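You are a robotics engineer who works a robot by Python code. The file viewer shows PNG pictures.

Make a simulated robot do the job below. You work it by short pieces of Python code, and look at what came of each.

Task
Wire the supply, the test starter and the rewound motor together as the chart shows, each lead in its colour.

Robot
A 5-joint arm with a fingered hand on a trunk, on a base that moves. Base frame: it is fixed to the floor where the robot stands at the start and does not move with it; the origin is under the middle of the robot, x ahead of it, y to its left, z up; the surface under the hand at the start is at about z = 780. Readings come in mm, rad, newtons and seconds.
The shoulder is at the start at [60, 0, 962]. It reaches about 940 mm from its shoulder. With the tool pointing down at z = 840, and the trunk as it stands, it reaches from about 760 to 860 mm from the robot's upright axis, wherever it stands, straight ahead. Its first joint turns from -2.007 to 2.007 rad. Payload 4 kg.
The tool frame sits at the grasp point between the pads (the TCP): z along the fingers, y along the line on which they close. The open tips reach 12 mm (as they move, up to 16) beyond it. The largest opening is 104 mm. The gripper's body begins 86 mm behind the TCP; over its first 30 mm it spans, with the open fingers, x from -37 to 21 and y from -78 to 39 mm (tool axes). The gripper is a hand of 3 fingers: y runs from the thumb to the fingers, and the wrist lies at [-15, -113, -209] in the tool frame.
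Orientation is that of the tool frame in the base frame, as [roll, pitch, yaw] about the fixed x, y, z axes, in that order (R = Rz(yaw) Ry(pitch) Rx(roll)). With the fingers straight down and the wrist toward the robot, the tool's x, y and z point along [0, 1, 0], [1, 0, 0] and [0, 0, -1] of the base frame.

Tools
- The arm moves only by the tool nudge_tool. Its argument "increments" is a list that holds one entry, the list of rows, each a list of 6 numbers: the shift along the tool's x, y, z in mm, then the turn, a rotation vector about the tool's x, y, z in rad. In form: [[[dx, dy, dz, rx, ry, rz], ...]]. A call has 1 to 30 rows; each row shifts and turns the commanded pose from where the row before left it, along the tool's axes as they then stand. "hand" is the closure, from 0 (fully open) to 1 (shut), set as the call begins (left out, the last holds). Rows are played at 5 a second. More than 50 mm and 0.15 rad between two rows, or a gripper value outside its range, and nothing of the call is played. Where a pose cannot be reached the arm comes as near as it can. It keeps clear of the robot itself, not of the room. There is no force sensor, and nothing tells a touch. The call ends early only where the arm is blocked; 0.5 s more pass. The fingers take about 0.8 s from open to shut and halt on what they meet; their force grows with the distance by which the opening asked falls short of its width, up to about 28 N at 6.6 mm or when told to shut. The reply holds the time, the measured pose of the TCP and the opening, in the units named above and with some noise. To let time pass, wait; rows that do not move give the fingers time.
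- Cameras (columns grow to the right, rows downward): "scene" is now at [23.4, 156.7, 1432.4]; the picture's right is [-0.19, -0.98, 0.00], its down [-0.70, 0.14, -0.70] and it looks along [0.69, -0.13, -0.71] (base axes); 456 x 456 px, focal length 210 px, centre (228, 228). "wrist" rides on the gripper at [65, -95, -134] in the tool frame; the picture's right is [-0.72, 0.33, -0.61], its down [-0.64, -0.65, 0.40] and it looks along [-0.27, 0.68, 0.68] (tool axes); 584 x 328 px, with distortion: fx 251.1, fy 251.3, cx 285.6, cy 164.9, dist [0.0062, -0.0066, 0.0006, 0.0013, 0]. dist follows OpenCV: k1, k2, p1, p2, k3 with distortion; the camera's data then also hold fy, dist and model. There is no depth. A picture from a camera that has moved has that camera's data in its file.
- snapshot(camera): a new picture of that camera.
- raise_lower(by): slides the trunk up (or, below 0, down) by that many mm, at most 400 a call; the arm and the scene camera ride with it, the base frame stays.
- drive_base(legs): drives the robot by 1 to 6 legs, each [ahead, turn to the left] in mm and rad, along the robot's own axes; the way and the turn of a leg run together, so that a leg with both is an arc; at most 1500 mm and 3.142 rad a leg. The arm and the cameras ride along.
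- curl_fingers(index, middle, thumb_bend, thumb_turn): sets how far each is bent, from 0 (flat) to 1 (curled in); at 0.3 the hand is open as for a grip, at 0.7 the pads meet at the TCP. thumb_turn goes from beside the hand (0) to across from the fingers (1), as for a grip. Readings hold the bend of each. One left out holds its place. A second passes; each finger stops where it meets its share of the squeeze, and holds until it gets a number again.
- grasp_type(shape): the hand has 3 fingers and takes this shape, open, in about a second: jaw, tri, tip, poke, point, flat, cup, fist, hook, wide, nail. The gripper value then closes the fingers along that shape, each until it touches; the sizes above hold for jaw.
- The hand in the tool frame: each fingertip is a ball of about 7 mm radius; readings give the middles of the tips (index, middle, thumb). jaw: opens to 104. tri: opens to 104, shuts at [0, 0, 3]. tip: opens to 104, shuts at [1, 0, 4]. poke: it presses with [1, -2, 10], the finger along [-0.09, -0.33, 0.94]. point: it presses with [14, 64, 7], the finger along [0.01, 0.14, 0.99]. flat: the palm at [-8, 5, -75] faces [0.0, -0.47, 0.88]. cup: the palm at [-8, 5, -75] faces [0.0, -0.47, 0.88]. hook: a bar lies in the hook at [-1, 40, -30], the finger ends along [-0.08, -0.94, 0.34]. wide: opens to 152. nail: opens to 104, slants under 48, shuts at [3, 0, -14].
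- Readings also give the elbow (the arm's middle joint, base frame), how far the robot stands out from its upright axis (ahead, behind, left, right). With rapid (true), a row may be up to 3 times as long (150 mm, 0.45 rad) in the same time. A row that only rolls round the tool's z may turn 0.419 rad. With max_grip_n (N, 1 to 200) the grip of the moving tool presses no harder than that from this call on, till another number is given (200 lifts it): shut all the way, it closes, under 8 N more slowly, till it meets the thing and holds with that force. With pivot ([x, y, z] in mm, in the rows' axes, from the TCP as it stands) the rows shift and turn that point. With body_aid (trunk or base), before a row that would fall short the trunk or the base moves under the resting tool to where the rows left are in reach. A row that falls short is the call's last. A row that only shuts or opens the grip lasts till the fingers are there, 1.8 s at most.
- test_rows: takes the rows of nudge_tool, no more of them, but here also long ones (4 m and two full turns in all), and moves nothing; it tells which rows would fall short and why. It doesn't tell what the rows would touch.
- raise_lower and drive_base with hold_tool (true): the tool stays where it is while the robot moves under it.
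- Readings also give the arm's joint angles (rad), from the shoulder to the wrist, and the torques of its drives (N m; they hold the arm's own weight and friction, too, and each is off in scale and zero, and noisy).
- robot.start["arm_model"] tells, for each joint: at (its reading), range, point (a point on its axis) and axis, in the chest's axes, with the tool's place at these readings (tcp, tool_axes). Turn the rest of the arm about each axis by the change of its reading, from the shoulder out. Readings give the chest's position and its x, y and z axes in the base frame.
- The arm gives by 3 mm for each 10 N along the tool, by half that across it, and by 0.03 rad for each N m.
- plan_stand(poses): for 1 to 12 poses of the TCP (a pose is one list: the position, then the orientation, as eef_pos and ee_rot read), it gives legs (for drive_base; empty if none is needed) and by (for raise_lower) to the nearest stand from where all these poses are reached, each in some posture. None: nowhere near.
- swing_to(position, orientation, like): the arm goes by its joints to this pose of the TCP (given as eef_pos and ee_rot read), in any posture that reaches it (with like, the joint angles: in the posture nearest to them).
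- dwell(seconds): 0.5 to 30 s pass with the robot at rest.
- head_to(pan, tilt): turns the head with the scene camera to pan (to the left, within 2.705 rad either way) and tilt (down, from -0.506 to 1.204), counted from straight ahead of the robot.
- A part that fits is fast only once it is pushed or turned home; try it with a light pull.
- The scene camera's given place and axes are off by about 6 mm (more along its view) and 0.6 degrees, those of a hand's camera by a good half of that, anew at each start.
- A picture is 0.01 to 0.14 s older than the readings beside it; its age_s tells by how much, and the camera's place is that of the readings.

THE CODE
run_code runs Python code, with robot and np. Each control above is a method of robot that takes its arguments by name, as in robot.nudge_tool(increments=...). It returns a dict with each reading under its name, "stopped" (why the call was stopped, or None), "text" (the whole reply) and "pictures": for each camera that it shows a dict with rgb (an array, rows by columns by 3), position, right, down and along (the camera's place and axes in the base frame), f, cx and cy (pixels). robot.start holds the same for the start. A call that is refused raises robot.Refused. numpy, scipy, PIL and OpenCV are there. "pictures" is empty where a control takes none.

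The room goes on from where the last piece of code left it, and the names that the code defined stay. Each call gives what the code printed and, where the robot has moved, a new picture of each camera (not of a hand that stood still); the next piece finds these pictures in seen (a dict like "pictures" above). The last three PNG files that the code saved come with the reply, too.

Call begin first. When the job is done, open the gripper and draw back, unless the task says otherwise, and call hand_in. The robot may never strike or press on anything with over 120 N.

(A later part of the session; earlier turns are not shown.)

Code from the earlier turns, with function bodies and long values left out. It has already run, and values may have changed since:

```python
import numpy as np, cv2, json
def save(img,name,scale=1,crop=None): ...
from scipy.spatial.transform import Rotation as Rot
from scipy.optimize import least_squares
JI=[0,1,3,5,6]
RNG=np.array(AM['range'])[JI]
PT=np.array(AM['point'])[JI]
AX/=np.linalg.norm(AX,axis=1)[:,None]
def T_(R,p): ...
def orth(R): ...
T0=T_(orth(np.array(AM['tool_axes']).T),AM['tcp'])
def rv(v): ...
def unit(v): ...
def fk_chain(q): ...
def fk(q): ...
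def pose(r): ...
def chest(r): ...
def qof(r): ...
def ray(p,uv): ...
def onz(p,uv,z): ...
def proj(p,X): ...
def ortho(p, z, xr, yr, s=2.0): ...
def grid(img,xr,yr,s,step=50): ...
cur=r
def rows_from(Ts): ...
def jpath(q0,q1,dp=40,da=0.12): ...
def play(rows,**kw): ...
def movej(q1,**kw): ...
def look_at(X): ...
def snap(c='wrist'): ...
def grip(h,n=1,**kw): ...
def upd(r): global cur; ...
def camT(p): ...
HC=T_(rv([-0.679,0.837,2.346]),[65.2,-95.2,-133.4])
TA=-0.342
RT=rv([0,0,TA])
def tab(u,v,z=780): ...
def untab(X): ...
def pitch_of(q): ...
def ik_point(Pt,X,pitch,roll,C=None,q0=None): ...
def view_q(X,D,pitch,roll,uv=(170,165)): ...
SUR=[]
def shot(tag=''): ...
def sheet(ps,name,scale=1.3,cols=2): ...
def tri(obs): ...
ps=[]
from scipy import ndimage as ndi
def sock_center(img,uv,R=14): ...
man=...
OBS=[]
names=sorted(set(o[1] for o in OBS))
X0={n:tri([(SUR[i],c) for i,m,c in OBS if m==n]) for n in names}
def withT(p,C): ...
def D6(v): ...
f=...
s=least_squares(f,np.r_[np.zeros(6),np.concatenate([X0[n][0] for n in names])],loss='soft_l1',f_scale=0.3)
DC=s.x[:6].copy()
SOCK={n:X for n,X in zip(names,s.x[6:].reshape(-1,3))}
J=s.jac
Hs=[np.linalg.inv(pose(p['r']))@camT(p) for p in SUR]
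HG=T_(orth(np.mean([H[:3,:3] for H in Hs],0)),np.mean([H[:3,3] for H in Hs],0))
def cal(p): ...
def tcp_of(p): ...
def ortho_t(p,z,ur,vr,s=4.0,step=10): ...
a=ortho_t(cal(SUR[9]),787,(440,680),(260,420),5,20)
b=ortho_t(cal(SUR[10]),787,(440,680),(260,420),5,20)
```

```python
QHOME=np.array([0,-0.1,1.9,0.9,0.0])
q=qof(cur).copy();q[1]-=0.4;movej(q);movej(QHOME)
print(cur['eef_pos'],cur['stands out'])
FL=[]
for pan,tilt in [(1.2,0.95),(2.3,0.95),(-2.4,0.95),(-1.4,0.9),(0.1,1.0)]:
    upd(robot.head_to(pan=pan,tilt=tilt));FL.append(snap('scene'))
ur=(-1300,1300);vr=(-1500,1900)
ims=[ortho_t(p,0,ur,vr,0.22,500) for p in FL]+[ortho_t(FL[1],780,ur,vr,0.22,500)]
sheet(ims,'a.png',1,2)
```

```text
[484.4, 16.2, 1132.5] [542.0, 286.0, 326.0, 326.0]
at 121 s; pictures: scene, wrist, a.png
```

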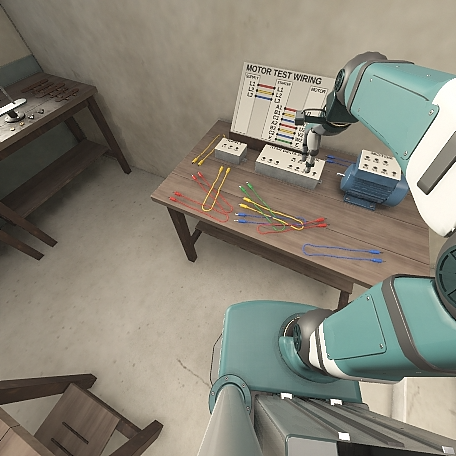

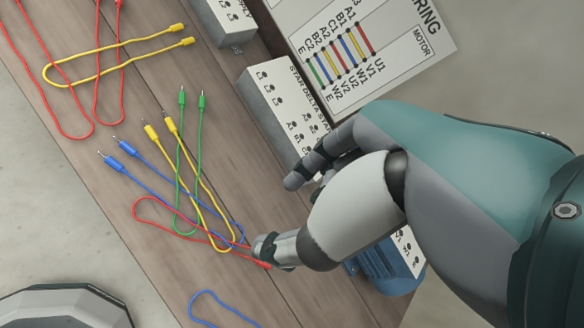

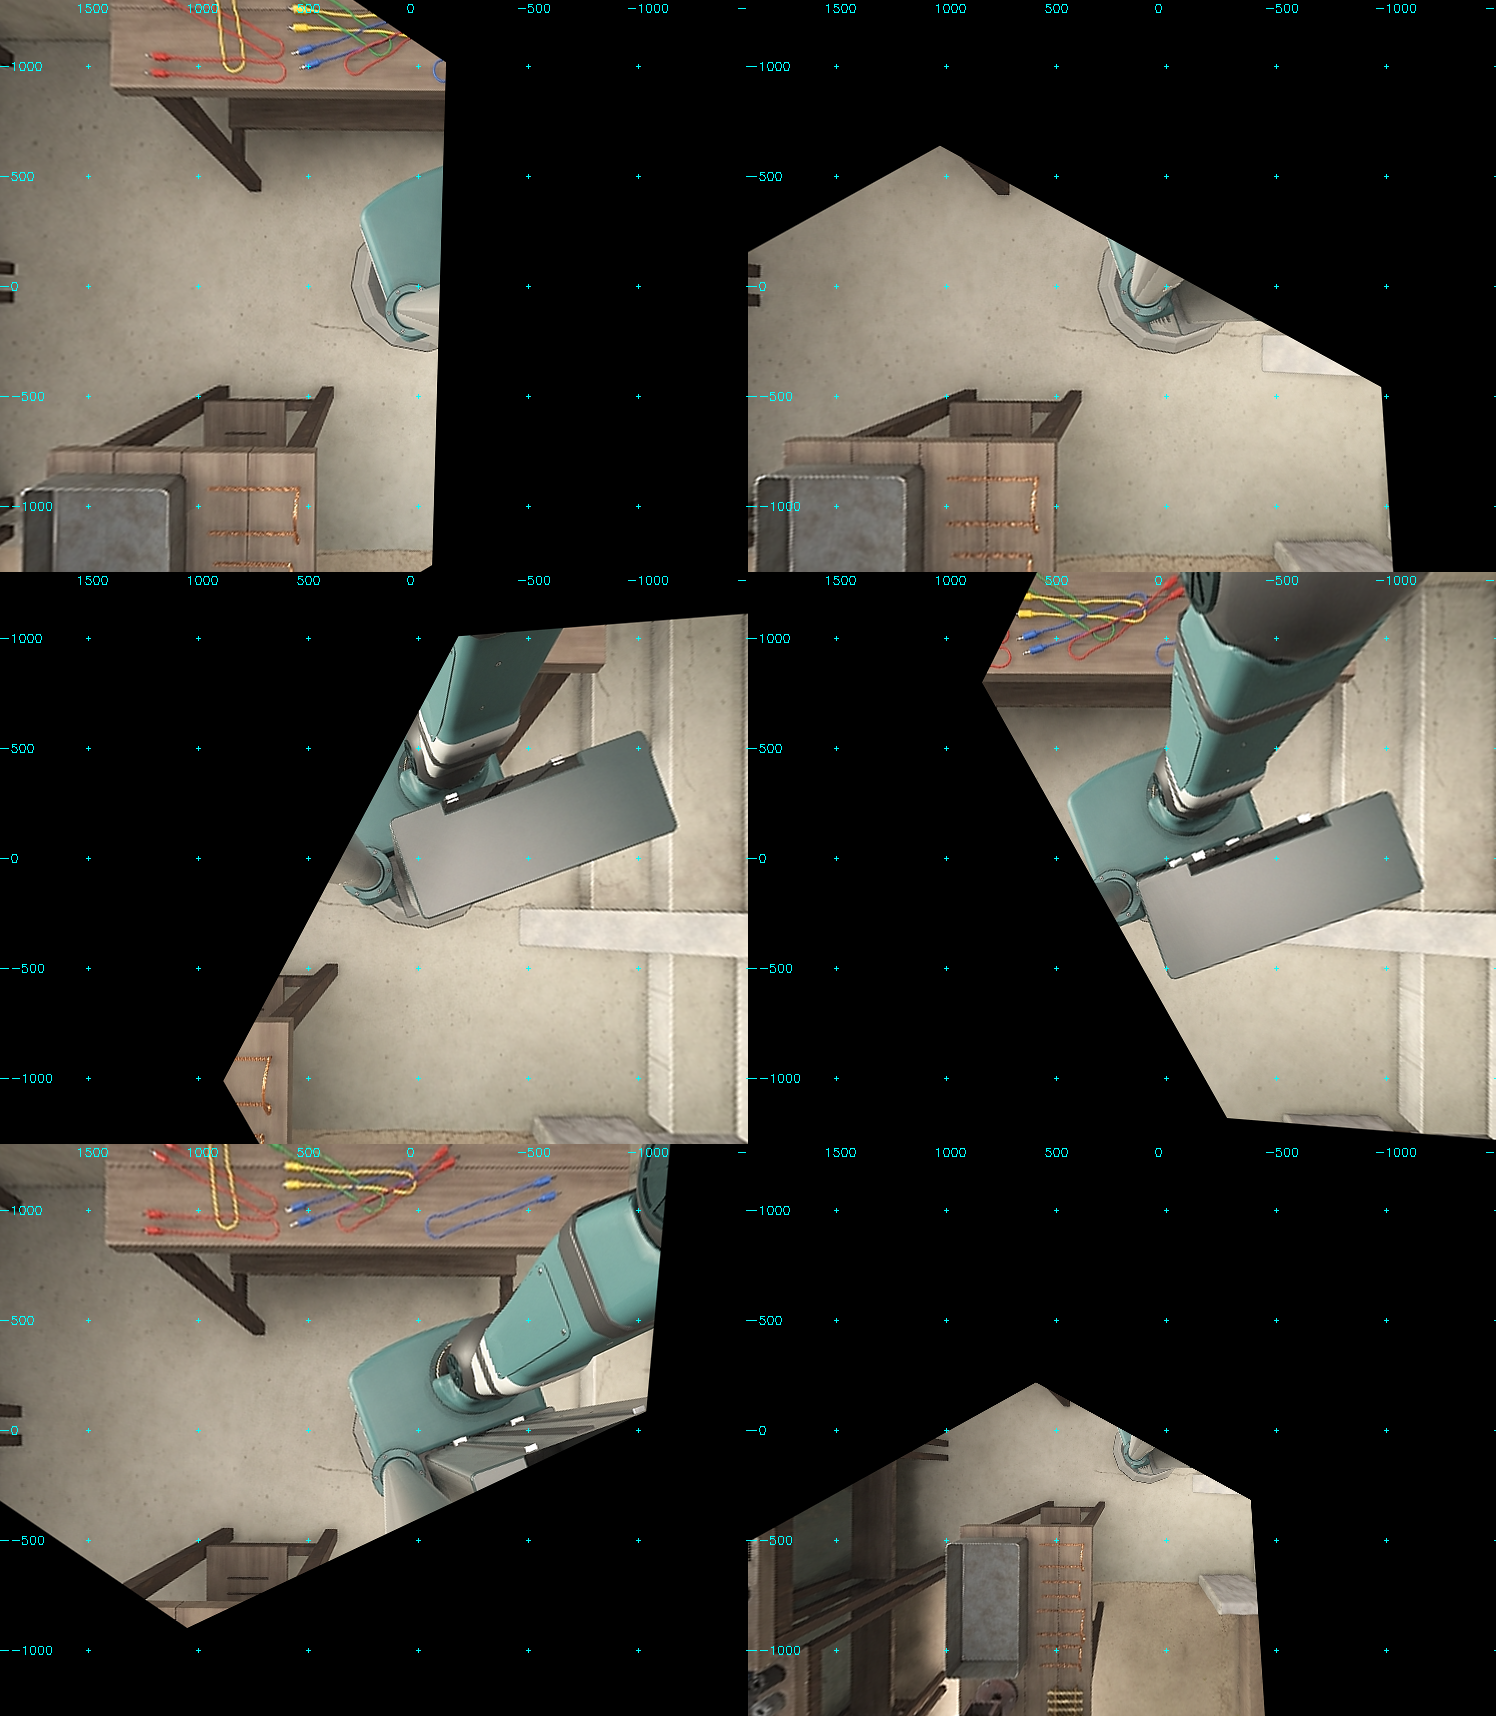

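```python
def wrap(a): return (a+np.pi)%(2*np.pi)-np.pi
def base_t():
    x,y,h=cur['robot x, y, heading'];b=untab([x,y,0]);return np.array([b[0],b[1],wrap(h-TA)])
def chest_at(u,v,h,z=None):
    z=cur['chest position'][2] if z is None else z
    return T_(rv([0,0,h+TA]),tab(u,v,z))
def goto_base(u,v,h,tol=12):
    for it in range(2):
        b=base_t();d=np.array([u,v])-b[:2];L=np.linalg.norm(d)
        if L<tol: break
        a=np.arctan2(d[1],d[0])
        cf=abs(wrap(a-b[2]))+abs(wrap(h-a));cb=abs(wrap(a+np.pi-b[2]))+abs(wrap(h-a-np.pi))
        if cb<cf: a=a+np.pi;L=-L
        if abs(wrap(a-b[2]))>0.01: upd(robot.drive_base(legs=[[0,float(wrap(a-b[2]))]]))
        b=base_t();d=np.array([u,v])-b[:2];L=float(d@[np.cos(b[2]),np.sin(b[2])])
        r=upd(robot.drive_base(legs=[[L,0]]))
        if r['stopped']: return
        if np.linalg.norm(np.array([u,v])-base_t()[:2])<30: break
    b=base_t()
    if abs(wrap(h-b[2]))>0.02: upd(robot.drive_base(legs=[[0,float(wrap(h-b[2]))]]))
    b=base_t();print('base',b[:2],np.degrees(b[2]))
GP=np.array([0.5,0,3.5])
def hdir(phi): return RT@np.array([np.cos(phi),np.sin(phi),0])
def pick_R(phi,th,sg=1):
    d=hdir(phi);dn=np.array([0,0,-1.])
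    z=np.cos(th)*dn+np.sin(th)*d;x=sg*(np.cos(th)*d-np.sin(th)*dn)
    return np.array([x,np.cross(z,x),z]).T
ROLL_T=T0[:3,:3].T@AX[4];WR_T=(np.linalg.inv(T0)@np.r_[PT[3],1])[:3]
def stand_line(P,phi,th,sg=1,u=20):
    R=pick_R(phi,th,sg);W=untab(P+R@(WR_T-GP));a=untab(R@ROLL_T);al=np.arctan2(a[1],a[0])
    r=(W[0]-u)/np.cos(al)
    return np.array([u,W[1]-r*np.sin(al)]),al,r
def solve(res,q0,C):
    s=least_squares(lambda q:res(C@fk(q)),np.clip(q0,RNG[:,0]+0.02,RNG[:,1]-0.02),bounds=(RNG[:,0]+[0.01,0.01,0.25,0.01,0.01],RNG[:,1]-0.01))
    return s.x,s.fun
def seed(X,C,roll,pitch=0.6):
    q,e=ik_point(GP,X,pitch,roll,C);q[2]=max(q[2],0.4);return q
def ik_pick(P,phi,th=0.87,sg=1,C=None,wth=3,wt=100,ws=100):
    C=chest(cur) if C is None else C
    d=hdir(phi)
    def res(T):
        R=T[:3,:3];t=np.arctan2(R[:,2]@d,-R[2,2])
        return np.r_[(T[:3,3]+R@GP-P),ws*(R[:,1]@d),wt*R[2,1],wth*(t-th)]
    q,f=solve(res,seed(P,C,sg*th*1.2),C)
    R=(C@fk(q))[:3,:3]
    return q,dict(err=round(np.linalg.norm(f[:3]),1),skew=round(np.degrees(f[3]/ws),1),tilt=round(np.degrees(f[4]/wt),1),th=round(np.degrees(np.arctan2(R[:,2]@d,-R[2,2])),1),sg=np.sign(R[:,0]@d))
def ik_ins(X,tip,ax,C=None,q0=None,dirn=(0,0,-1)):
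    C=chest(cur) if C is None else C
    def res(T): return np.r_[T[:3,3]+T[:3,:3]@tip-X,200*(T[:3,:3]@ax-np.array(dirn))]
    q,f=solve(res,seed(X,C,-1.0) if q0 is None else q0,C)
    return q,np.linalg.norm(f)
Ga=tab(629,384,787);Gb=tab(594,406,787)
for P,phi in [(Ga,54),(Gb,57)]:
    print(stand_line(P,np.radians(phi),0.87))
C=chest_at(-10,290,0)
for P,phi in [(Ga,54),(Gb,57)]: print(ik_pick(P,np.radians(phi),C=C))
ax=np.array([np.cos(.87),0,np.sin(.87)])
for n in ['E','mE']: print(n,ik_ins(SOCK[n]+[0,0,10],GP+32*ax,ax,C))
```

```text
(array([ 20.   , 241.996]), np.float64(0.16426275371118054), np.float64(421.4106657674939))
(array([ 20.   , 238.202]), np.float64(0.2166226312710105), np.float64(394.03743290357494))
(array([-0.093,  0.81 ,  2.071, -0.67 ,  0.974]), {'err': np.float64(0.0), 'skew': np.float64(-0.0), 'tilt': np.float64(0.0), 'th': np.float64(41.5), 'sg': np.float64(1.0)})
(array([-0.139,  0.776,  2.17 , -0.726,  0.963]), {'err': np.float64(0.0), 'skew': np.float64(-0.0), 'tilt': np.float64(0.0), 'th': np.float64(40.9), 'sg': np.float64(1.0)})
E (array([ 0.194,  0.813,  1.465, -0.05 , -0.951]), np.float64(1.8260946433294013e-13))
mE (array([ 0.516,  1.043,  0.716,  0.469, -0.951]), np.float64(2.5915265552659534e-13))
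at 121 s; pictures: none, as the robot has not moved
```

```python
goto_base(-20,230,0)
look_at(tab(650,250,800))
q,info=ik_pick(Ga+[0,0,120],np.radians(54));print(q,info)
movej(q)
p=shot('g');T=tcp_of(p);print(untab(T[:3,3]),untab((chest(cur)@fk(q))[:3,3]))
for k in range(8):
    upd(robot.nudge_tool(increments=[[[0,0,0,0,0,0]]]))
    if k<2: print(untab(tcp_of(snap())[:3,3]))
    else: break
for dz in [0.5,0.5,0.5,0.5,0.5,0.5,-0.5,-0.5,-0.5,-0.5,-0.5,-0.5]:
    d=T[:3,:3].T@[0,0,dz]
    r=upd(robot.nudge_tool(increments=[[[*map(float,d),0,0,0]]]))
    T2=tcp_of(r['pictures']['wrist']);print(dz,untab(T2[:3,3]),Rot.from_matrix(T[:3,:3].T@T2[:3,:3]).as_rotvec()*1000,untab(r['eef_pos']),qof(r),r['chest position'])
```

```text
base [-19.21  231.675] -0.6875493541569885
[-0.203  0.577  2.126 -0.634  1.148] {'err': np.float64(0.0), 'skew': np.float64(0.0), 'tilt': np.float64(-0.0), 'th': np.float64(53.2), 'sg': np.float64(1.0)}
[629.58  381.702 910.858] [627.36  381.473 908.593]
[629.482 381.671 910.855]
[629.476 381.662 910.85 ]
Traceback (most recent call last):
  File "code18", line 14, in <module>
    T2=tcp_of(r['pictures']['wrist']);print(dz,untab(T2[:3,3]),Rot.from_matrix(T[:3,:3].T@T2[:3,:3]).as_rotvec()*1000,untab(r['eef_pos']),qof(r),r['chest position'])
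              ~~~~~~~~~~~~~^^^^^^^^^
KeyError: 'wrist'
at 137 s; pictures: scene, wrist
```

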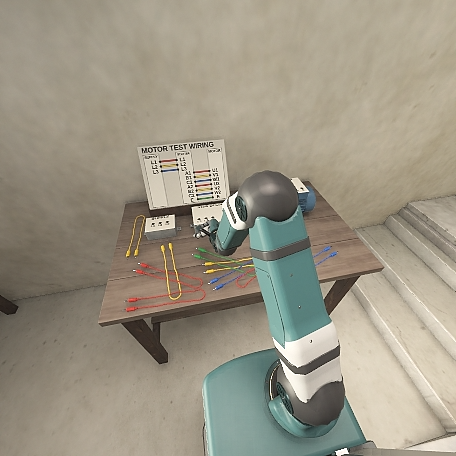

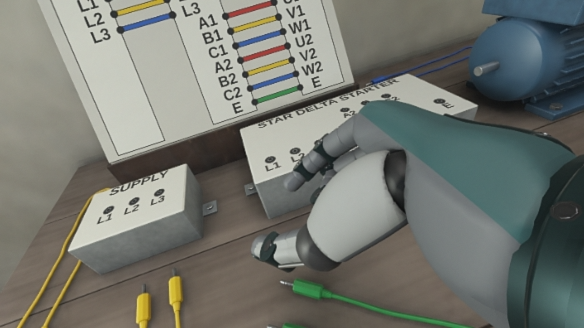

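```python
for dz in [0.5,0.5,0.5,0.5,0.5,0.5,-0.5,-0.5,-0.5,-0.5,-0.5,-0.5,-0.5]:
    d=T[:3,:3].T@[0,0,dz]
    r=upd(robot.nudge_tool(increments=[[[*map(float,d),0,0,0]]]))
    T2=tcp_of(snap());print(dz,untab(T2[:3,3]),Rot.from_matrix(T[:3,:3].T@T2[:3,:3]).as_rotvec()*1000,untab(r['eef_pos']),qof(r),r['chest position'])
p=shot('g');pc=cal(p)
print(proj(pc,[SOCK[n] for n in ['L1','L2','E']]),[sock_center(p['rgb'],u,9) for u in proj(pc,[SOCK[n] for n in ['L1','L2','E']])])
```

```text
0.5 [629.388 382.083 911.495] [ 1.369 -1.185  0.065] [629.939 382.093 910.3  ] [-0.202  0.576  2.121 -0.623  1.15 ] [56.7, 225.5, 1066.1]
0.5 [629.59  381.902 913.356] [-0.852  0.32  -0.363] [630.128 382.16  912.1  ] [-0.202  0.574  2.121 -0.621  1.15 ] [56.7, 225.4, 1066.1]
0.5 [629.6   381.902 913.365] [-0.887  0.365 -0.416] [630.128 382.16  912.2  ] [-0.202  0.574  2.121 -0.621  1.15 ] [56.8, 225.4, 1066.1]
0.5 [628.175 382.016 913.653] [ 0.071 -0.467 -0.398] [627.833 381.449 912.4  ] [-0.204  0.571  2.124 -0.621  1.15 ] [56.6, 225.5, 1066.1]
0.5 [628.349 382.091 913.64 ] [ 0.164 -0.509 -0.346] [628.022 381.516 912.4  ] [-0.204  0.571  2.124 -0.621  1.15 ] [56.8, 225.4, 1066.1]
0.5 [629.269 381.837 915.292] [ 0.065  0.349 -0.179] [628.344 381.206 914.6  ] [-0.204  0.569  2.124 -0.62   1.15 ] [56.7, 225.5, 1066.1]
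-0.5 [629.296 381.738 915.287] [ 0.057  0.322 -0.123] [628.378 381.112 914.6  ] [-0.204  0.567  2.124 -0.62   1.15 ] [56.8, 225.4, 1066.1]
-0.5 [629.256 381.619 913.222] [-0.063  0.311  0.81 ] [627.343 382.23  914.5  ] [-0.204  0.571  2.124 -0.621  1.15 ] [56.8, 225.4, 1066.1]
-0.5 [629.261 381.615 913.226] [-0.114  0.348  0.832] [627.343 382.23  914.5  ] [-0.204  0.571  2.124 -0.621  1.15 ] [56.8, 225.4, 1066.1]
-0.5 [629.002 381.941 911.549] [-0.543  1.578 -0.676] [629.55  382.591 911.2  ] [-0.204  0.574  2.122 -0.625  1.15 ] [56.8, 225.4, 1066.1]
-0.5 [629.012 381.934 911.558] [-0.642  1.644 -0.665] [629.55  382.591 911.3  ] [-0.202  0.574  2.122 -0.625  1.15 ] [56.8, 225.4, 1066.1]
-0.5 [629.397 381.553 912.117] [-0.751  1.513  1.159] [628.943 381.313 911.3  ] [-0.202  0.578  2.122 -0.627  1.15 ] [56.8, 225.4, 1066.1]
-0.5 [629.34  381.419 912.12 ] [-0.812  1.536  1.185] [628.849 381.28  911.4  ] [-0.202  0.578  2.122 -0.627  1.15 ] [56.8, 225.4, 1066.1]
[[268.905 161.97 ]
 [293.813 153.053]
 [438.974 101.345]] [array([269.788, 159.057]), array([294.581, 150.418]), array([440.836, 100.816])]
at 142 s; pictures: scene, wrist
```

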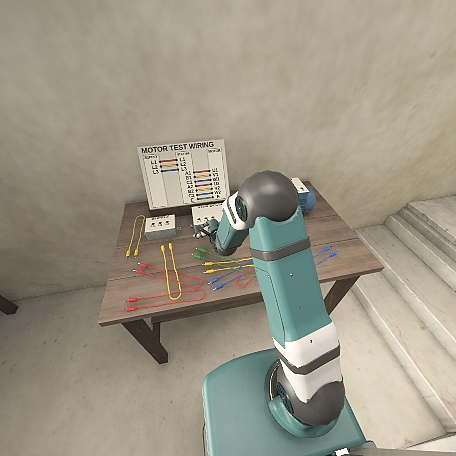

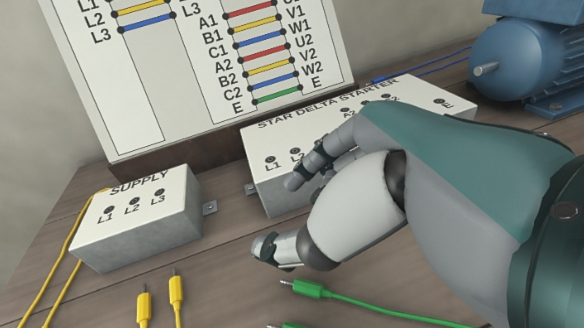

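```python
k=len(SUR)-1
for nm,uv in dict(L1=(269.8,159),L2=(294.6,150.4),E=(440.8,100.8),sL1=(109,209),sL2=(134.5,201),sL3=(159.5,192)).items():
    c=sock_center(SUR[k]['rgb'],np.array(uv),9);print(nm,c)
    OBS.append((k,nm,c))
for nm,uv in dict(sL1=(165,47),sL2=(173,60),sL3=(181,74),L1=(214,132),L2=(223,146),L3=(232,159),A1=(249,185),B1=(258,197),C1=(267,210),A2=(265,173),B2=(273,185),C2=(281,197),mW2=(372,269),mU2=(380,283),mV2=(388,296),mU1=(363,288),mV1=(372,302),mW1=(382,317)).items():
    c=sock_center(SUR[0]['rgb'],np.array(uv),7);print(nm,c)
    if c is not None: OBS.append((0,nm,c))
def geom(g):
    # starter: u,v,z,ang,pitch,rowgap,Loff,Eoff ; motor: u,v,z,ang,rowgap ; supply: u,v,z,ang
    out={};p=g[4]
    def put(n,o,du,dv):
        c,s_=np.cos(o[3]),np.sin(o[3]);out[n]=tab(o[0]+c*du-s_*dv,o[1]+s_*du+c*dv,o[2])
    S=g[:4];M=g[8:12];U=g[13:17]
    for i,n in enumerate('ABC'):
        put(n+'1',S,0,-i*p);put(n+'2',S,g[5],-i*p);put('L%d'%(i+1),S,0,g[6]-i*p);put('sL%d'%(i+1),U,0,-i*p)
    put('E',S,0,g[7])
    for i,n in enumerate(['mU1','mV1','mW1','mE']): put(n,M,0,-i*p)
    for i,n in enumerate(['mW2','mU2','mV2']): put(n,M,g[12],-i*p)
    return out
G0=np.array([768,240,848,0,34,57,133,-112, 766,-39,957,0,54, 790,590,848,0.])
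def station(p): return tuple(np.round(np.array(p['r']['robot x, y, heading'])/[20,20,0.03]).astype(int))
def BA(sp=0.6,sr=0.0008,sb=3,spx=0.2,verbose=True):
    global DC,SOCK,G0
    ids=sorted(set(o[0] for o in OBS));sts=[]
    for i in ids:
        if station(SUR[i]) not in sts: sts.append(station(SUR[i]))
    by={i:[o for o in OBS if o[0]==i] for i in ids};uv={i:np.array([o[2] for o in by[i]]) for i in ids}
    CT={i:camT(SUR[i]) for i in ids}
    def f(v,det=False):
        D=D6(v[:6]);S=geom(v[6:23]);B=v[23:23+3*len(sts)].reshape(-1,3);N=v[23+3*len(sts):].reshape(-1,6)
        out=[]
        for j,i in enumerate(ids):
            b=B[sts.index(station(SUR[i]))];c=np.r_[SUR[i]['r']['robot x, y, heading'][:2],0];Rb=rv([0,0,b[2]])
            P=withT(SUR[i],T_(Rb,c-Rb@c+[b[0],b[1],0])@CT[i]@D6(N[j])@D)
            out.append(((proj(P,[S[o[1]] for o in by[i]])-uv[i])/spx).ravel())
        if det: return out,B,N
        sB=np.tile([sb,sb,sb/1000],(len(sts),1));sB[0]*=0.01
        return np.concatenate(out+[(N/[sp,sp,sp,sr,sr,sr]).ravel(),(B/sB).ravel(),v[:3]/4,v[3:6]/0.007])
    s=least_squares(f,np.r_[DC,G0,np.zeros(3*len(sts)+6*len(ids))],loss='soft_l1',f_scale=2,x_scale='jac')
    DC=s.x[:6].copy();G0=s.x[6:23].copy();SOCK=geom(G0)
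    sd=np.sqrt(np.diag(np.linalg.inv(s.jac.T@s.jac)))
    out,B,N=f(s.x,True)
    print('DC',DC*[1,1,1,1e3,1e3,1e3],'sd',sd[:6]*[1,1,1,1e3,1e3,1e3]);print('G',G0,'\nsd',sd[6:23]);print('B',B*[1,1,1e3])
    if verbose:
        for j,i in enumerate(ids): print(i,len(by[i]),round(np.sqrt(np.mean(out[j]**2))*spx,2),N[j]*[1,1,1,1e3,1e3,1e3])
BA()
```

```text
L1 [269.791 159.053]
L2 [294.581 150.418]
E [440.836 100.816]
sL1 [109.    208.934]
sL2 [134.145 200.367]
sL3 [159.07  191.888]
sL1 None
sL2 None
sL3 None
L1 [214.083 132.083]
L2 [223.092 145.413]
L3 [232.167 158.75 ]
A1 [249.428 183.829]
B1 [258.25 196.75]
C1 None
A2 None
B2 None
C2 None
mW2 None
mU2 None
mV2 None
mU1 None
mV1 None
mW1 None
DC [-1.342  2.953 -4.796 -4.593 -0.145 -4.257] sd [0.659 0.51  1.424 1.344 1.186 1.22 ]
G [ 766.21   239.233  853.094   -0.009   33.921   56.863  131.649 -111.782  765.654  -38.976  957.8     -0.009   52.896  798.221  593.109  840.119   -0.012] 
sd [0.943 0.455 1.504 0.001 0.071 0.139 0.281 0.249 0.894 0.313 1.558 0.002 0.139 2.125 1.603 1.883 0.01 ]
B [[-0.     0.    -0.   ]
 [ 1.173 -5.105  5.163]]
0 5 0.12 [-1.023 -0.494  0.004  0.414 -0.797  0.241]
1 7 0.03 [-0.01   0.066  0.284 -0.116  0.074  0.124]
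2 8 0.06 [ 0.112  0.185  0.149 -0.021  0.168  0.584]
3 8 0.05 [ 0.233 -0.216 -0.197  0.106  0.262 -0.426]
4 7 0.08 [-0.148 -0.361  0.403  0.401  0.094 -0.297]
5 10 0.04 [ 0.209  0.231  0.6   -0.138  0.32  -0.034]
6 10 0.05 [ 0.193  0.349 -0.781 -0.368 -0.041  0.242]
7 12 0.04 [ 0.391  0.098 -0.566 -0.121  0.257  0.375]
8 10 0.04 [-0.494 -0.307 -0.747  0.116 -0.326 -0.366]
12 6 0.1 [ 0.26   0.507  0.624 -0.32  -0.09  -0.494]
at 142 s; pictures: none, as the robot has not moved
```

```python
ZT=780.0
def cmask(img,col):
    h=cv2.cvtColor(img,cv2.COLOR_RGB2HSV).astype(int);H,S_,V=h[...,0],h[...,1],h[...,2]
    if col=='green': return (H>50)&(H<80)&(S_>70)&(V>45)
    if col=='yellow': return (H>18)&(H<34)&(S_>110)&(V>70)
    if col=='red': return ((H<7)|(H>172))&(S_>115)&(V>70)
    if col=='blue': return (H>105)&(H<122)&(S_>75)&(V>60)
def find_plug(p,col,guess,R=45,z=None,show=None):
    z=ZT+6.5 if z is None else z
    g=untab(guess);ur=(g[0]-R,g[0]+R);vr=(g[1]-R,g[1]+R);s=4
    im=ortho_t(cal(p),z,ur,vr,s,0);m=cmask(im,col)
    m=ndi.binary_fill_holes(cv2.morphologyEx(m.astype(np.uint8),cv2.MORPH_CLOSE,np.ones((5,5),np.uint8))) if False else cv2.morphologyEx(m.astype(np.uint8),cv2.MORPH_CLOSE,np.ones((5,5),np.uint8))>0
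    o=cv2.morphologyEx(m.astype(np.uint8),cv2.MORPH_OPEN,cv2.getStructuringElement(cv2.MORPH_ELLIPSE,(41,41)))
    lab,n=ndi.label(o)
    if n==0: return None,None,im
    cs=np.array(ndi.center_of_mass(o,lab,range(1,n+1)));i=np.argmin(np.linalg.norm(cs-R*s,axis=1))
    pts=np.argwhere(lab==i+1);c=pts.mean(0);w,V=np.linalg.eigh(np.cov((pts-c).T));d=V[:,1]
    al=np.argwhere(m)-c;t=al@d/s;n_=np.abs(al@[-d[1],d[0]])/s
    if ((t>19)&(t<27)&(n_<4)).sum()>((t<-19)&(t>-27)&(n_<4)).sum(): d=-d
    tt=(pts-c)@d/s;L=tt.max()-tt.min()
    P=tab(ur[1]-c[0]/s,vr[1]-c[1]/s,z);phi=np.arctan2(-d[1],-d[0])
    im=im.copy();cv2.arrowedLine(im,tuple(int(x) for x in c[::-1]),tuple(int(x) for x in (c+d*30*s)[::-1]),(255,0,255),1,tipLength=0.1)
    cv2.drawMarker(im,tuple(int(x) for x in c[::-1]),(255,0,255),cv2.MARKER_CROSS,8,1)
    print('plug',col,untab(P),'phi %.1f len %.1f wid %.1f'%(np.degrees(phi),L,len(pts)/s/s/L))
    return P,phi,im
def go(q,**kw):
    r=movej(q,**kw);return r
def gp_now(): return (pose(cur)@np.r_[GP,1])[:3]
ims=[]
for i in [9,10]:
    P,phi,im=find_plug(SUR[i],'green',Ga);ims.append(im)
q,info=ik_pick(Ga+[0,0,45],np.radians(54));print(info)
go(q,hand=0.62);p=shot('g');print(untab(gp_now()),cur['fingertips'])
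P,phi,im=find_plug(p,'green',Ga);ims.append(im)
sheet(ims,'a.png',1,3)
```

```text
plug green [627.574 382.62  786.5  ] phi 52.8 len 38.3 wid 12.5
plug green [628.505 381.256 786.5  ] phi 52.3 len 38.8 wid 13.0
{'err': np.float64(0.0), 'skew': np.float64(0.0), 'tilt': np.float64(-0.0), 'th': np.float64(53.2), 'sg': np.float64(1.0)}
[627.67  385.378 834.415] [[0.0, 26.5, 4.2], [-9.2, -3.8, -47.9], [0.1, -27.8, 2.9]]
plug green [593.469 404.355 786.5  ] phi 62.5 len 35.6 wid 11.8
at 143 s; pictures: scene, wrist, a.png
```

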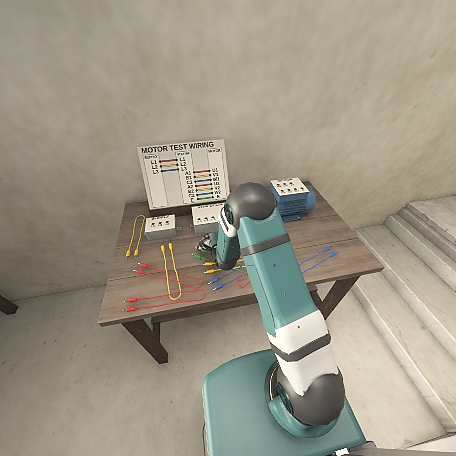

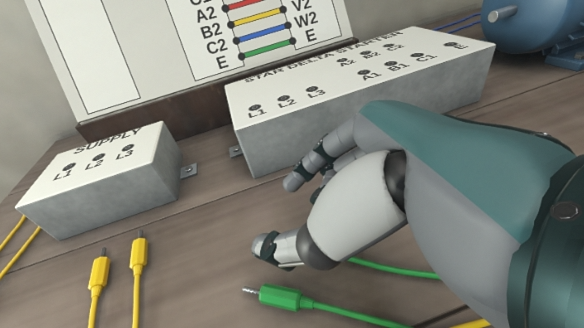

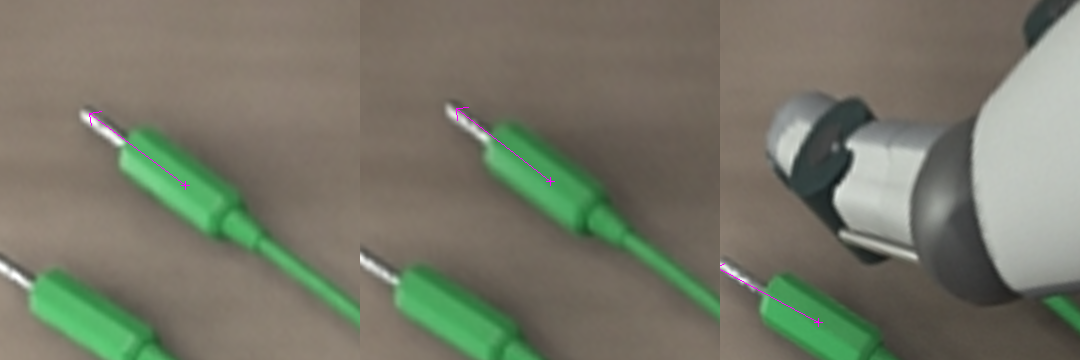

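```python
def chroma(img,col):
    f=img.astype(np.float32);R,G,B=f[...,0],f[...,1],f[...,2]
    if col=='green': return G-(R+B)/2
    if col=='yellow': return (R+G)/2-B-np.abs(R-G)*0.3
    if col=='red': return R-(G+B)/2
    if col=='blue': return B-(R+G)/2
def outline(p,col,uv,R=45,k=4):
    img=p['rgb'];u,v=int(uv[0]),int(uv[1]);x0,y0=max(u-R,0),max(v-R,0)
    c=img[y0:v+R,x0:u+R];m=cmask(c,col);ch=chroma(c,col)
    inner=ndi.binary_erosion(m,iterations=1);outer=~ndi.binary_dilation(m,iterations=2)
    def fill(mask):
        w=ndi.gaussian_filter(mask.astype(float),1.5);return ndi.gaussian_filter(ch*mask,1.5)/np.maximum(w,1e-9),w
    fi,wi=fill(inner);fo,wo=fill(outer)
    a=np.where((wi>1e-3)&(wo>1e-3),(ch-fo)/np.maximum(fi-fo,5),m.astype(float));a[outer]=0;a[ndi.binary_erosion(m,iterations=2)]=1
    A=cv2.resize(a.astype(np.float32),None,fx=k,fy=k,interpolation=cv2.INTER_LINEAR)
    cs,_=cv2.findContours((A>0.5).astype(np.uint8),cv2.RETR_EXTERNAL,cv2.CHAIN_APPROX_NONE)
    if not cs: return np.zeros((0,2))
    pts=np.concatenate([x[::3,0] for x in cs]).astype(float)
    ok=(pts.min(1)>2)&(pts[:,0]<A.shape[1]-3)&(pts[:,1]<A.shape[0]-3)
    return (pts[ok]+0.5)/k-0.5+[x0,y0]
DIM=dict(L=30.0,R=6.6)
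def plug_sd(o,D,S,a,L=None,Rb=None):
    L=L or DIM['L'];Rb=Rb or DIM['R']
    c=S-a*L/2;t0=(c-o)@D.T
    t=t0[:,None]+np.linspace(-24,24,97)[None]
    X=o+D[:,None,:]*t[...,None]-S
    s_=X@a;r=np.sqrt(np.maximum((X**2).sum(-1)-s_**2,0))
    e=1.2;dx=np.abs(s_+L/2)-(L/2-e);dr=r-(Rb-e)
    body=np.hypot(np.maximum(dx,0),np.maximum(dr,0))+np.minimum(np.maximum(dx,dr),0)-e
    rel=np.maximum(r-np.clip(3.7+(s_+L)*0.11,2.0,3.7),np.maximum(s_+L-1,-s_-L-14))
    sd=np.minimum(body,rel);i=sd.argmin(1);j=np.arange(len(D))
    return sd[j,i],s_[j,i]
def adir(phi,el=0): return hdir(phi)*np.cos(el)+np.array([0,0,np.sin(el)])
def draw_plug(p,S,a,pts=None,R=45,k=5,extra=None):
    c=proj(p,S-a*10)[0];u,v=int(c[0]),int(c[1]);x0,y0=u-R,v-R
    pad=cv2.copyMakeBorder(p['rgb'],200,200,200,200,cv2.BORDER_CONSTANT)
    im=cv2.resize(pad[y0+200:y0+200+2*R,x0+200:x0+200+2*R],None,fx=k,fy=k,interpolation=cv2.INTER_CUBIC)
    F=lambda uv:np.round(((np.atleast_2d(uv)-[x0,y0]+0.5)*k-0.5)).astype(np.int32)
    e1=unit(np.cross(a,[0.3,0.5,0.8]));e2=np.cross(a,e1);ang=np.linspace(0,2*np.pi,40)
    ring=lambda s_,r:S+a*s_+r*(np.outer(np.cos(ang),e1)+np.outer(np.sin(ang),e2))
    L,Rb=DIM['L'],DIM['R']
    for part in [[(0,Rb-1),(-1,Rb),(-L+1,Rb),(-L,Rb-1)],[(0,2),(PIN-1.5,2),(PIN,0.7)]]:
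        h=cv2.convexHull(F(proj(p,np.concatenate([ring(*x) for x in part]))));cv2.polylines(im,[h],True,(255,0,255),1)
    if pts is not None:
        for x in F(pts): cv2.circle(im,tuple(int(t) for t in x),1,(0,255,255),-1)
    if extra is not None:
        for x in F(proj(p,extra)): cv2.drawMarker(im,tuple(int(t) for t in x),(255,128,0),cv2.MARKER_CROSS,9,1)
    return im
PIN=15.0
phi=np.radians(54)
q,info=ik_pick(Ga+[0,0,30]-hdir(phi)*50,phi);go(q);shot('g')
views=[cal(SUR[i]) for i in [9,10,-1]]
for grp in [views[:2],views[2:]]:
    S=Ga+hdir(phi)*15;a=hdir(phi);x=np.r_[S,phi,30,6.6]
    for thr in [4,2,1.2]:
        sel=[]
        for p in grp:
            pts=outline(p,'green',proj(p,x[:3]-adir(x[3])*15)[0]);sd,s_=plug_sd(p['position'],ray(p,pts),x[:3],adir(x[3]),x[4],x[5])
            sel.append(pts[(np.abs(sd)<thr)&(s_>-39)])
        s=least_squares(lambda x:np.concatenate([plug_sd(p['position'],ray(p,u),x[:3],adir(x[3]),x[4],x[5])[0] for p,u in zip(grp,sel)]+[[0.001*(x[2]-787) if len(grp)>1 else 10*(x[2]-zfit)]]),x,loss='soft_l1',f_scale=0.3);x=s.x
    zfit=x[2];print(untab(x[:3]),np.degrees(x[3]),x[4:],np.std(s.fun))
    if len(grp)>1: ims=[]
    ims+=[draw_plug(p,x[:3],adir(x[3]),u) for p,u in zip(grp,sel)]
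sheet(ims,'a.png',1,3)
```

```text
[628.287 387.765 801.767] 53.69415955229221 [26.271  6.224] 0.19649323749181555
[623.574 390.299 801.767] 53.788751534585074 [25.655  6.07 ] 0.1739884327589905
at 144 s; pictures: scene, wrist, a.png
```

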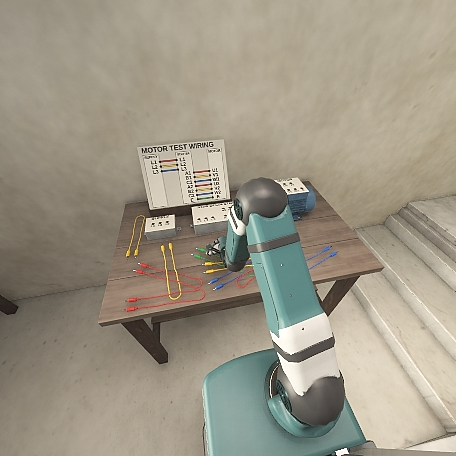

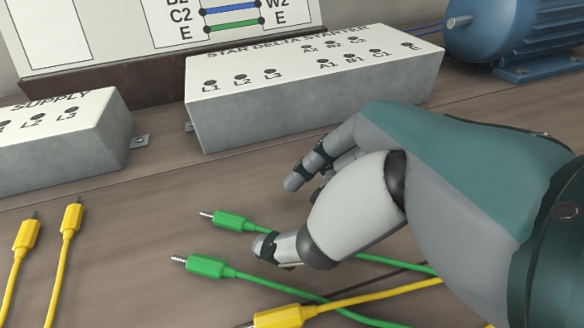

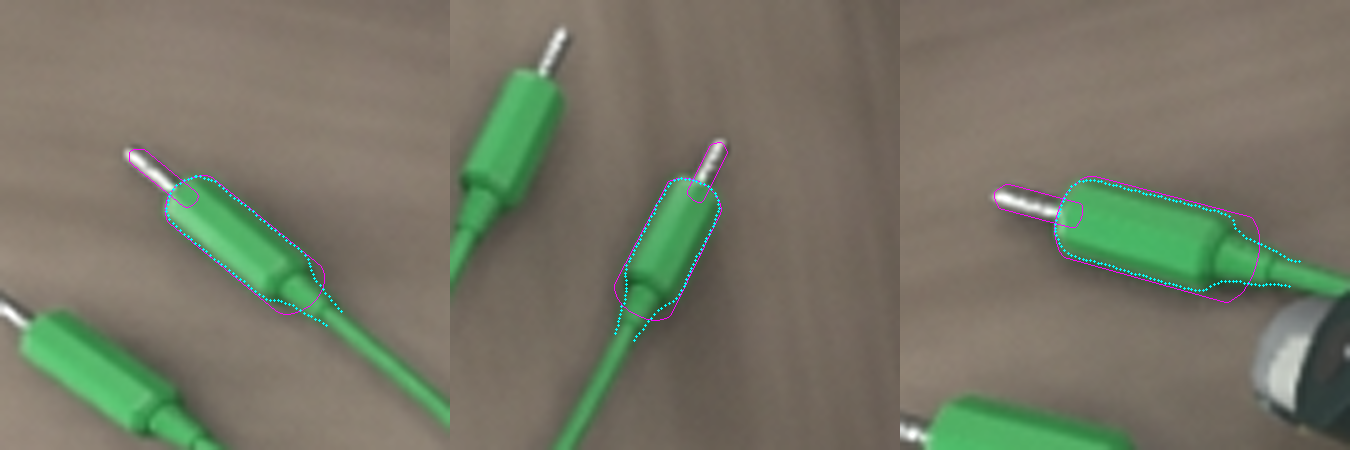

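```python
v0=len(SUR)-1
for D,pitch,roll,uv in [(250,1.3,1.0,(170,165)),(250,1.4,2.4,(100,200)),(260,1.2,-0.5,(170,100))]:
    q,e=view_q(Ga,D,pitch,roll,uv);T=chest(cur)@fk(q);print(e,untab(T[:3,3]),untab((T@HC)[:3,3]))
    if T[2,3]>860 and e<1:
        if len(SUR)-1==v0: go(ik_pick(Ga+[0,0,110]-hdir(phi)*50,phi)[0])
        go(q);shot('g')
grp=[cal(p) for p in SUR[v0:]]
x=np.r_[tab(630,392,795),phi,28,6.4]
for thr in [8,4,2,1.2]:
    sel=[]
    for p in grp:
        pts=outline(p,'green',proj(p,x[:3]-adir(x[3])*15)[0]);sd,s_=plug_sd(p['position'],ray(p,pts),x[:3],adir(x[3]),x[4],x[5])
        sel.append(pts[(np.abs(sd)<thr)&(s_>-36)])
    s=least_squares(lambda x:np.concatenate([plug_sd(p['position'],ray(p,u),x[:3],adir(x[3]),x[4],x[5])[0] for p,u in zip(grp,sel)]),x,loss='soft_l1',f_scale=0.3);x=s.x
print(untab(x[:3]),np.degrees(x[3]),x[4:],np.std(s.fun))
DIM['L'],DIM['R']=x[4:6]
sheet([draw_plug(p,x[:3],adir(x[3]),u,k=4) for p,u in zip(grp,sel)],'a.png',1,4)
```

```text
1.4210854715202004e-13 [563.817 310.36  853.883] [ 572.527  342.817 1027.031]
2.842170943040401e-14 [491.176 365.5   832.324] [ 516.451  319.535 1000.722]
1.2710574864626038e-13 [645.122 274.656 887.154] [ 555.695  327.056 1029.866]
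[638.627 393.824 783.762] 54.03939262246775 [29.133  6.661] 0.21495014880036167
at 148 s; pictures: scene, wrist, a.png
```

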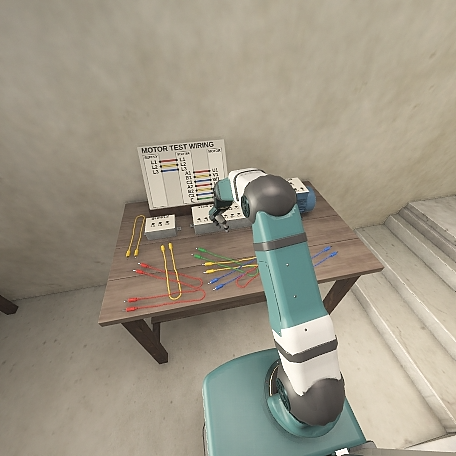

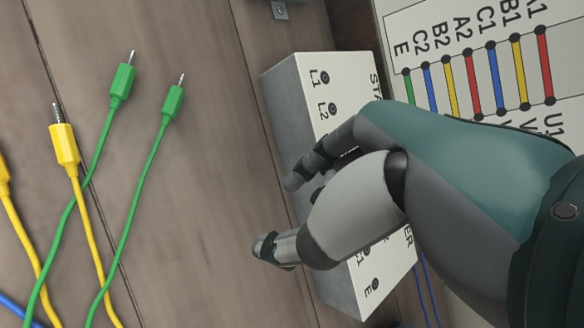

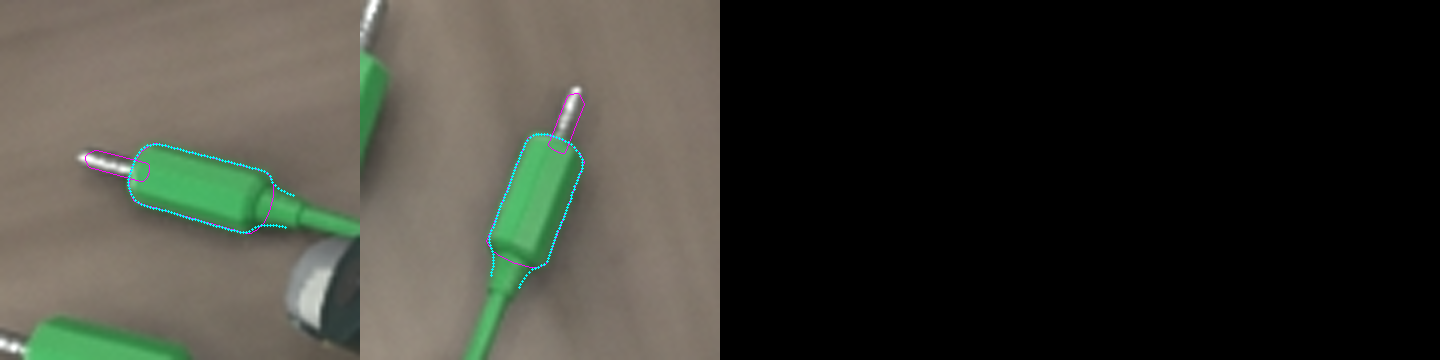

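```python
PIN=17.0;DIM.update(L=29.0,R=6.6);ZT=777.5
def Cfar(): 
    C=chest(cur);C[2,3]+=3.0;return C
def meas(p=None):
    p=p or snap();A=tcp_of(p);B=pose(cur)
    dR=Rot.from_matrix(A[:3,:3].T@B[:3,:3]).as_rotvec()
    return T_(A[:3,:3]@rv(dR*0.35),0.55*A[:3,3]+0.45*B[:3,3])
def Cnear(p=None):
    T=meas(p);F=chest(cur)@fk(qof(cur));C=chest(cur);C[:3,3]+=T[:3,3]-F[:3,3];return C
def fit_lying(p,col,S,phi,z=None,thrs=(6,3,1.5,1.0)):
    p=cal(p);z=ZT+6.3 if z is None else z
    x=np.r_[S[:2],phi]
    for thr in thrs:
        S=np.r_[x[:2],z]
        pts=outline(p,col,proj(p,S-adir(x[2])*15)[0]);sd,s_=plug_sd(p['position'],ray(p,pts),S,adir(x[2]))
        u=pts[(np.abs(sd)<thr)&(s_>-36)];D=ray(p,u)
        s=least_squares(lambda x:plug_sd(p['position'],D,np.r_[x[:2],z],adir(x[2]))[0],x,loss='soft_l1',f_scale=0.3);x=s.x
    S=np.r_[x[:2],z];print('fit',col,untab(S),'phi %.1f n %d rms %.2f'%(np.degrees(x[2]),len(u),np.std(s.fun)))
    return S,x[2],draw_plug(p,S,adir(x[2]),u,k=4)
S=x[:3].copy();phi=x[3]
P=S-hdir(phi)*17
go(ik_pick(P+[0,0,100]-hdir(phi)*40,phi,C=Cfar())[0])
go(ik_pick(P+[0,0,25]-hdir(phi)*40,phi,C=Cfar())[0],hand=0.66)
p=shot('g');S,phi,im=fit_lying(p,'green',S,phi);P=S-hdir(phi)*17
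go(ik_pick(P+[0,0,22],phi,C=Cnear(p))[0])
q,info=ik_pick(P+[0,0,5],phi,C=Cnear());print(info);go(q)
p=shot('g');print(untab((meas(p)@np.r_[GP,1])[:3]),untab(P),cur['fingertips'],cur['joint torques'])
save(p['rgb'],'a.png',4,(180,120,420,300))
```

```text
fit green [636.13  394.343 783.8  ] phi 53.7 n 127 rms 0.17
{'err': np.float64(0.0), 'skew': np.float64(0.0), 'tilt': np.float64(-0.0), 'th': np.float64(53.3), 'sg': np.float64(1.0)}
[625.381 380.252 789.214] [626.072 380.638 783.8  ] [[0.8, 24.9, 4.0], [-9.2, -3.8, -47.9], [0.7, -25.0, 2.9]] [-1.9, -13.36, 0.64, -0.96, 0.02, 0.36, -0.22]
at 153 s; pictures: scene, wrist, a.png
```

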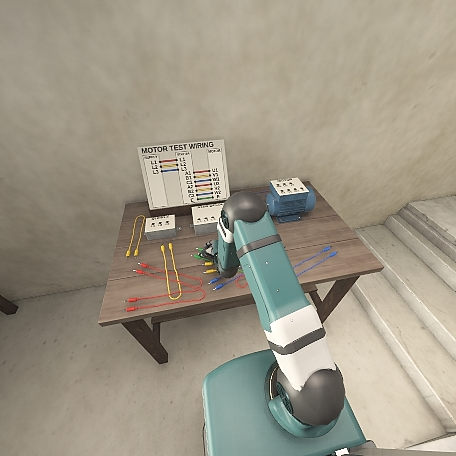

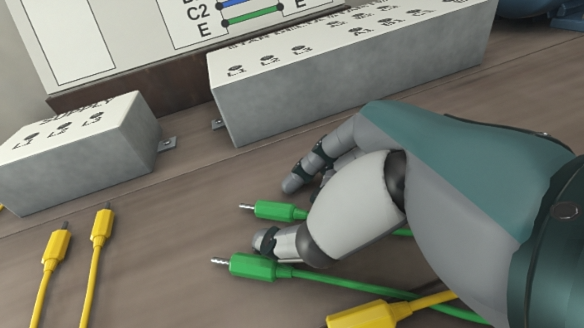

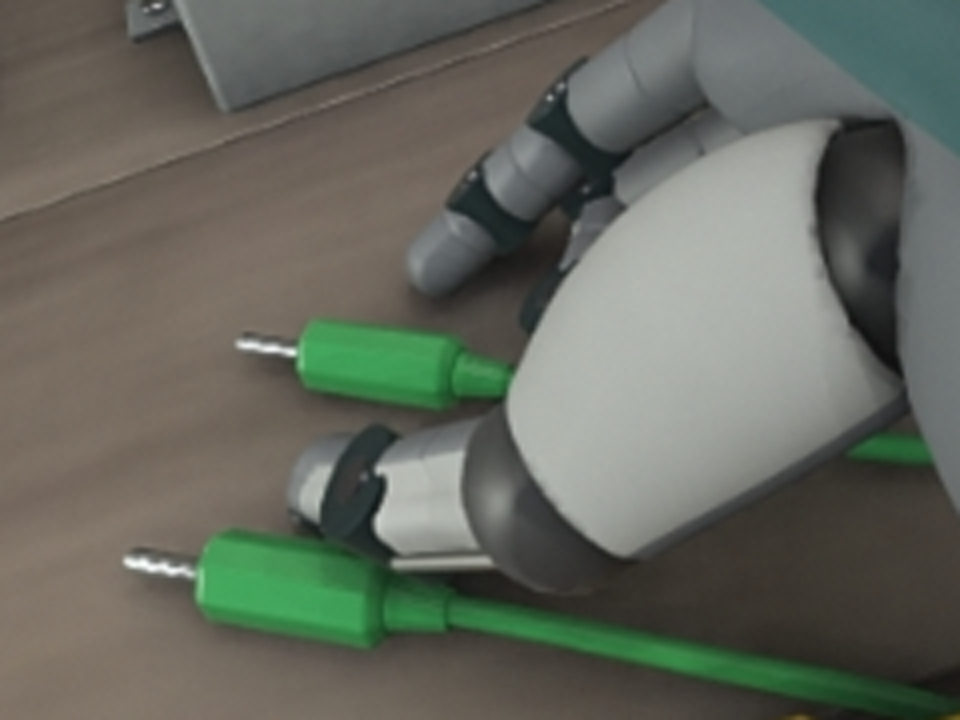

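```python
def shift(dw,dp=6,**kw):
    # world translation, keeping pitch and roll
    q0=qof(cur);C=chest(cur);X=(C@fk(q0)@np.r_[GP,1])[:3]+np.array(dw,float)
    def mk(v): return np.array([v[0],v[1],v[2],q0[1]+q0[2]+q0[3]-v[1]-v[2],q0[4]])
    s=least_squares(lambda v:(C@fk(mk(v))@np.r_[GP,1])[:3]-X,q0[:3])
    return play(jpath(q0,mk(s.x),dp=dp),**kw)
def track(a,b,c,R=8):
    g=lambda im:cv2.cvtColor(im['rgb'],cv2.COLOR_RGB2GRAY).astype(np.float32)
    A=g(a)[c[1]-R:c[1]+R+1,c[0]-R:c[0]+R+1];B=g(b)[c[1]-R-8:c[1]+R+9,c[0]-R-8:c[0]+R+9]
    m=cv2.matchTemplate(cv2.resize(B,None,fx=8,fy=8,interpolation=cv2.INTER_CUBIC),cv2.resize(A,None,fx=8,fy=8,interpolation=cv2.INTER_CUBIC),cv2.TM_CCOEFF_NORMED)
    j,i=np.unravel_index(m.argmax(),m.shape);return np.array([i,j])/8-8
grip(0.76,2);p0=snap()
for k in range(6):
    shift([0,0,-1.2]);p=snap()
    print(untab((meas(p)@np.r_[GP,1])[:3]),np.array(cur['joint torques'])[JI],track(p0,p,(300,180)),track(p0,p,(280,236)),cur['fingertips'][0],cur['fingertips'][2])
    if np.linalg.norm(track(p0,p,(280,236)))>0.6 or np.linalg.norm(track(p0,p,(300,180)))>0.6: break
save(p['rgb'],'a.png',4,(180,120,420,300))
```

```text
[625.145 380.487 788.439] [ -1.83 -13.8   -1.16   0.08  -0.2 ] [-0.125 -2.125] [-3.375  5.375] [1.8, 16.9, 4.3] [1.6, -18.4, 2.3]
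at 155 s; pictures: scene, wrist, a.png
```

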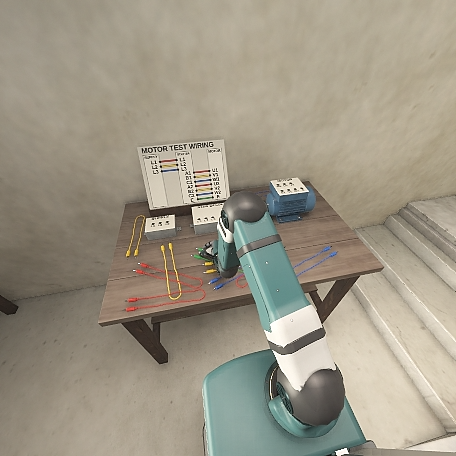

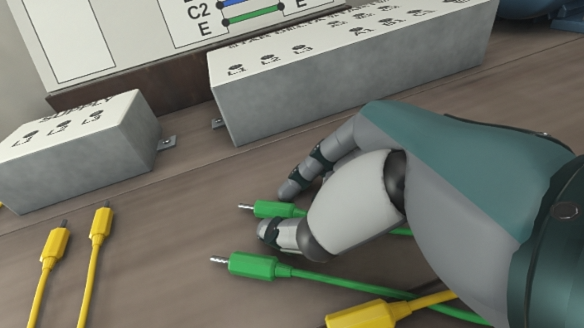

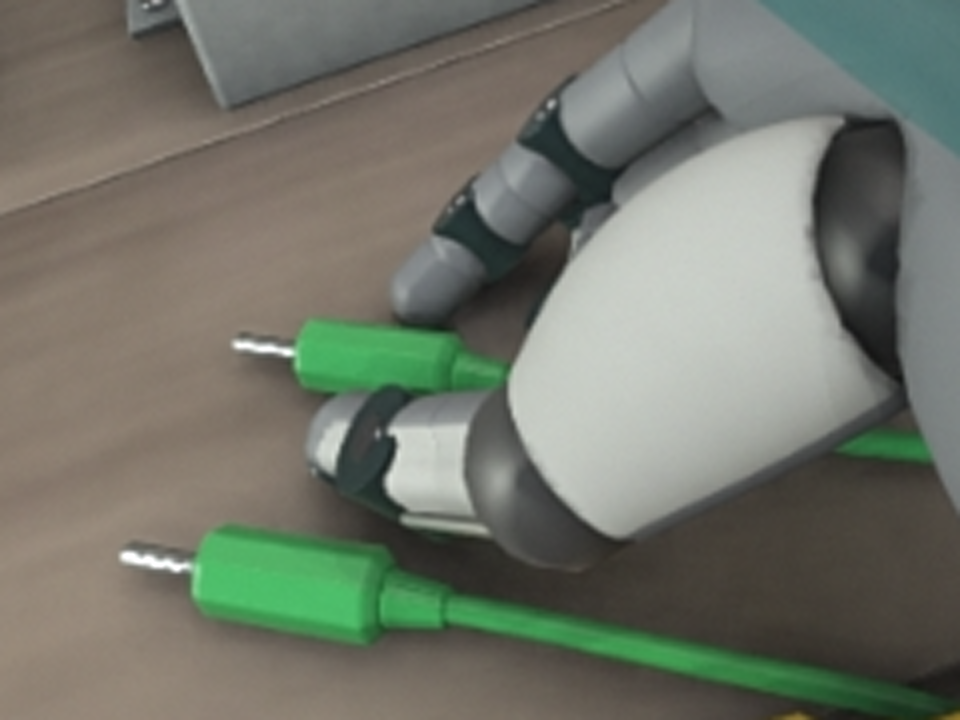

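```python
upd(robot.dwell(seconds=0.6));p0=snap();print(track(p,p0,(295,177)),track(p,p0,(272,232)))
for k in range(5):
    shift([0,0,-1.2]);p=snap()
    print(untab((meas(p)@np.r_[GP,1])[:3]),np.array(cur['joint torques'])[JI],track(p0,p,(295,177)),track(p0,p,(272,232)),track(p0,p,(228,264)),cur['fingertips'][0],cur['fingertips'][2])
    if np.linalg.norm(track(p0,p,(272,232)))>0.6 or np.linalg.norm(track(p0,p,(295,177)))>0.6: break
save(p['rgb'],'a.png',4,(180,120,420,300))
```

```text
[ 0.    -0.125] [-0.125  0.125]
[625.145 380.455 788.32 ] [ -1.27 -12.31  -1.4    0.49  -0.24] [0. 0.] [0. 0.] [0. 0.] [1.8, 16.9, 4.3] [1.6, -18.4, 2.3]
[625.82  380.095 787.507] [ -1.47 -10.98  -0.71   0.91  -0.3 ] [-0.125 -0.125] [-0.125 -0.25 ] [ 0.    -0.125] [1.8, 16.9, 4.3] [1.6, -18.4, 2.3]
[625.751 380.041 787.313] [-1.79 -9.54 -0.18  1.32 -0.35] [-0.25  -0.125] [-0.375 -0.25 ] [-0.375 -0.5  ] [1.8, 16.9, 4.3] [1.6, -18.4, 2.3]
[625.378 379.476 788.873] [-1.91 -8.71  0.43  1.78 -0.38] [-0.5   -0.375] [-0.625 -0.375] [-1.375 -0.75 ] [2.1, 17.4, 3.8] [3.3, -18.2, 3.0]
at 157 s; pictures: scene, wrist, a.png
```

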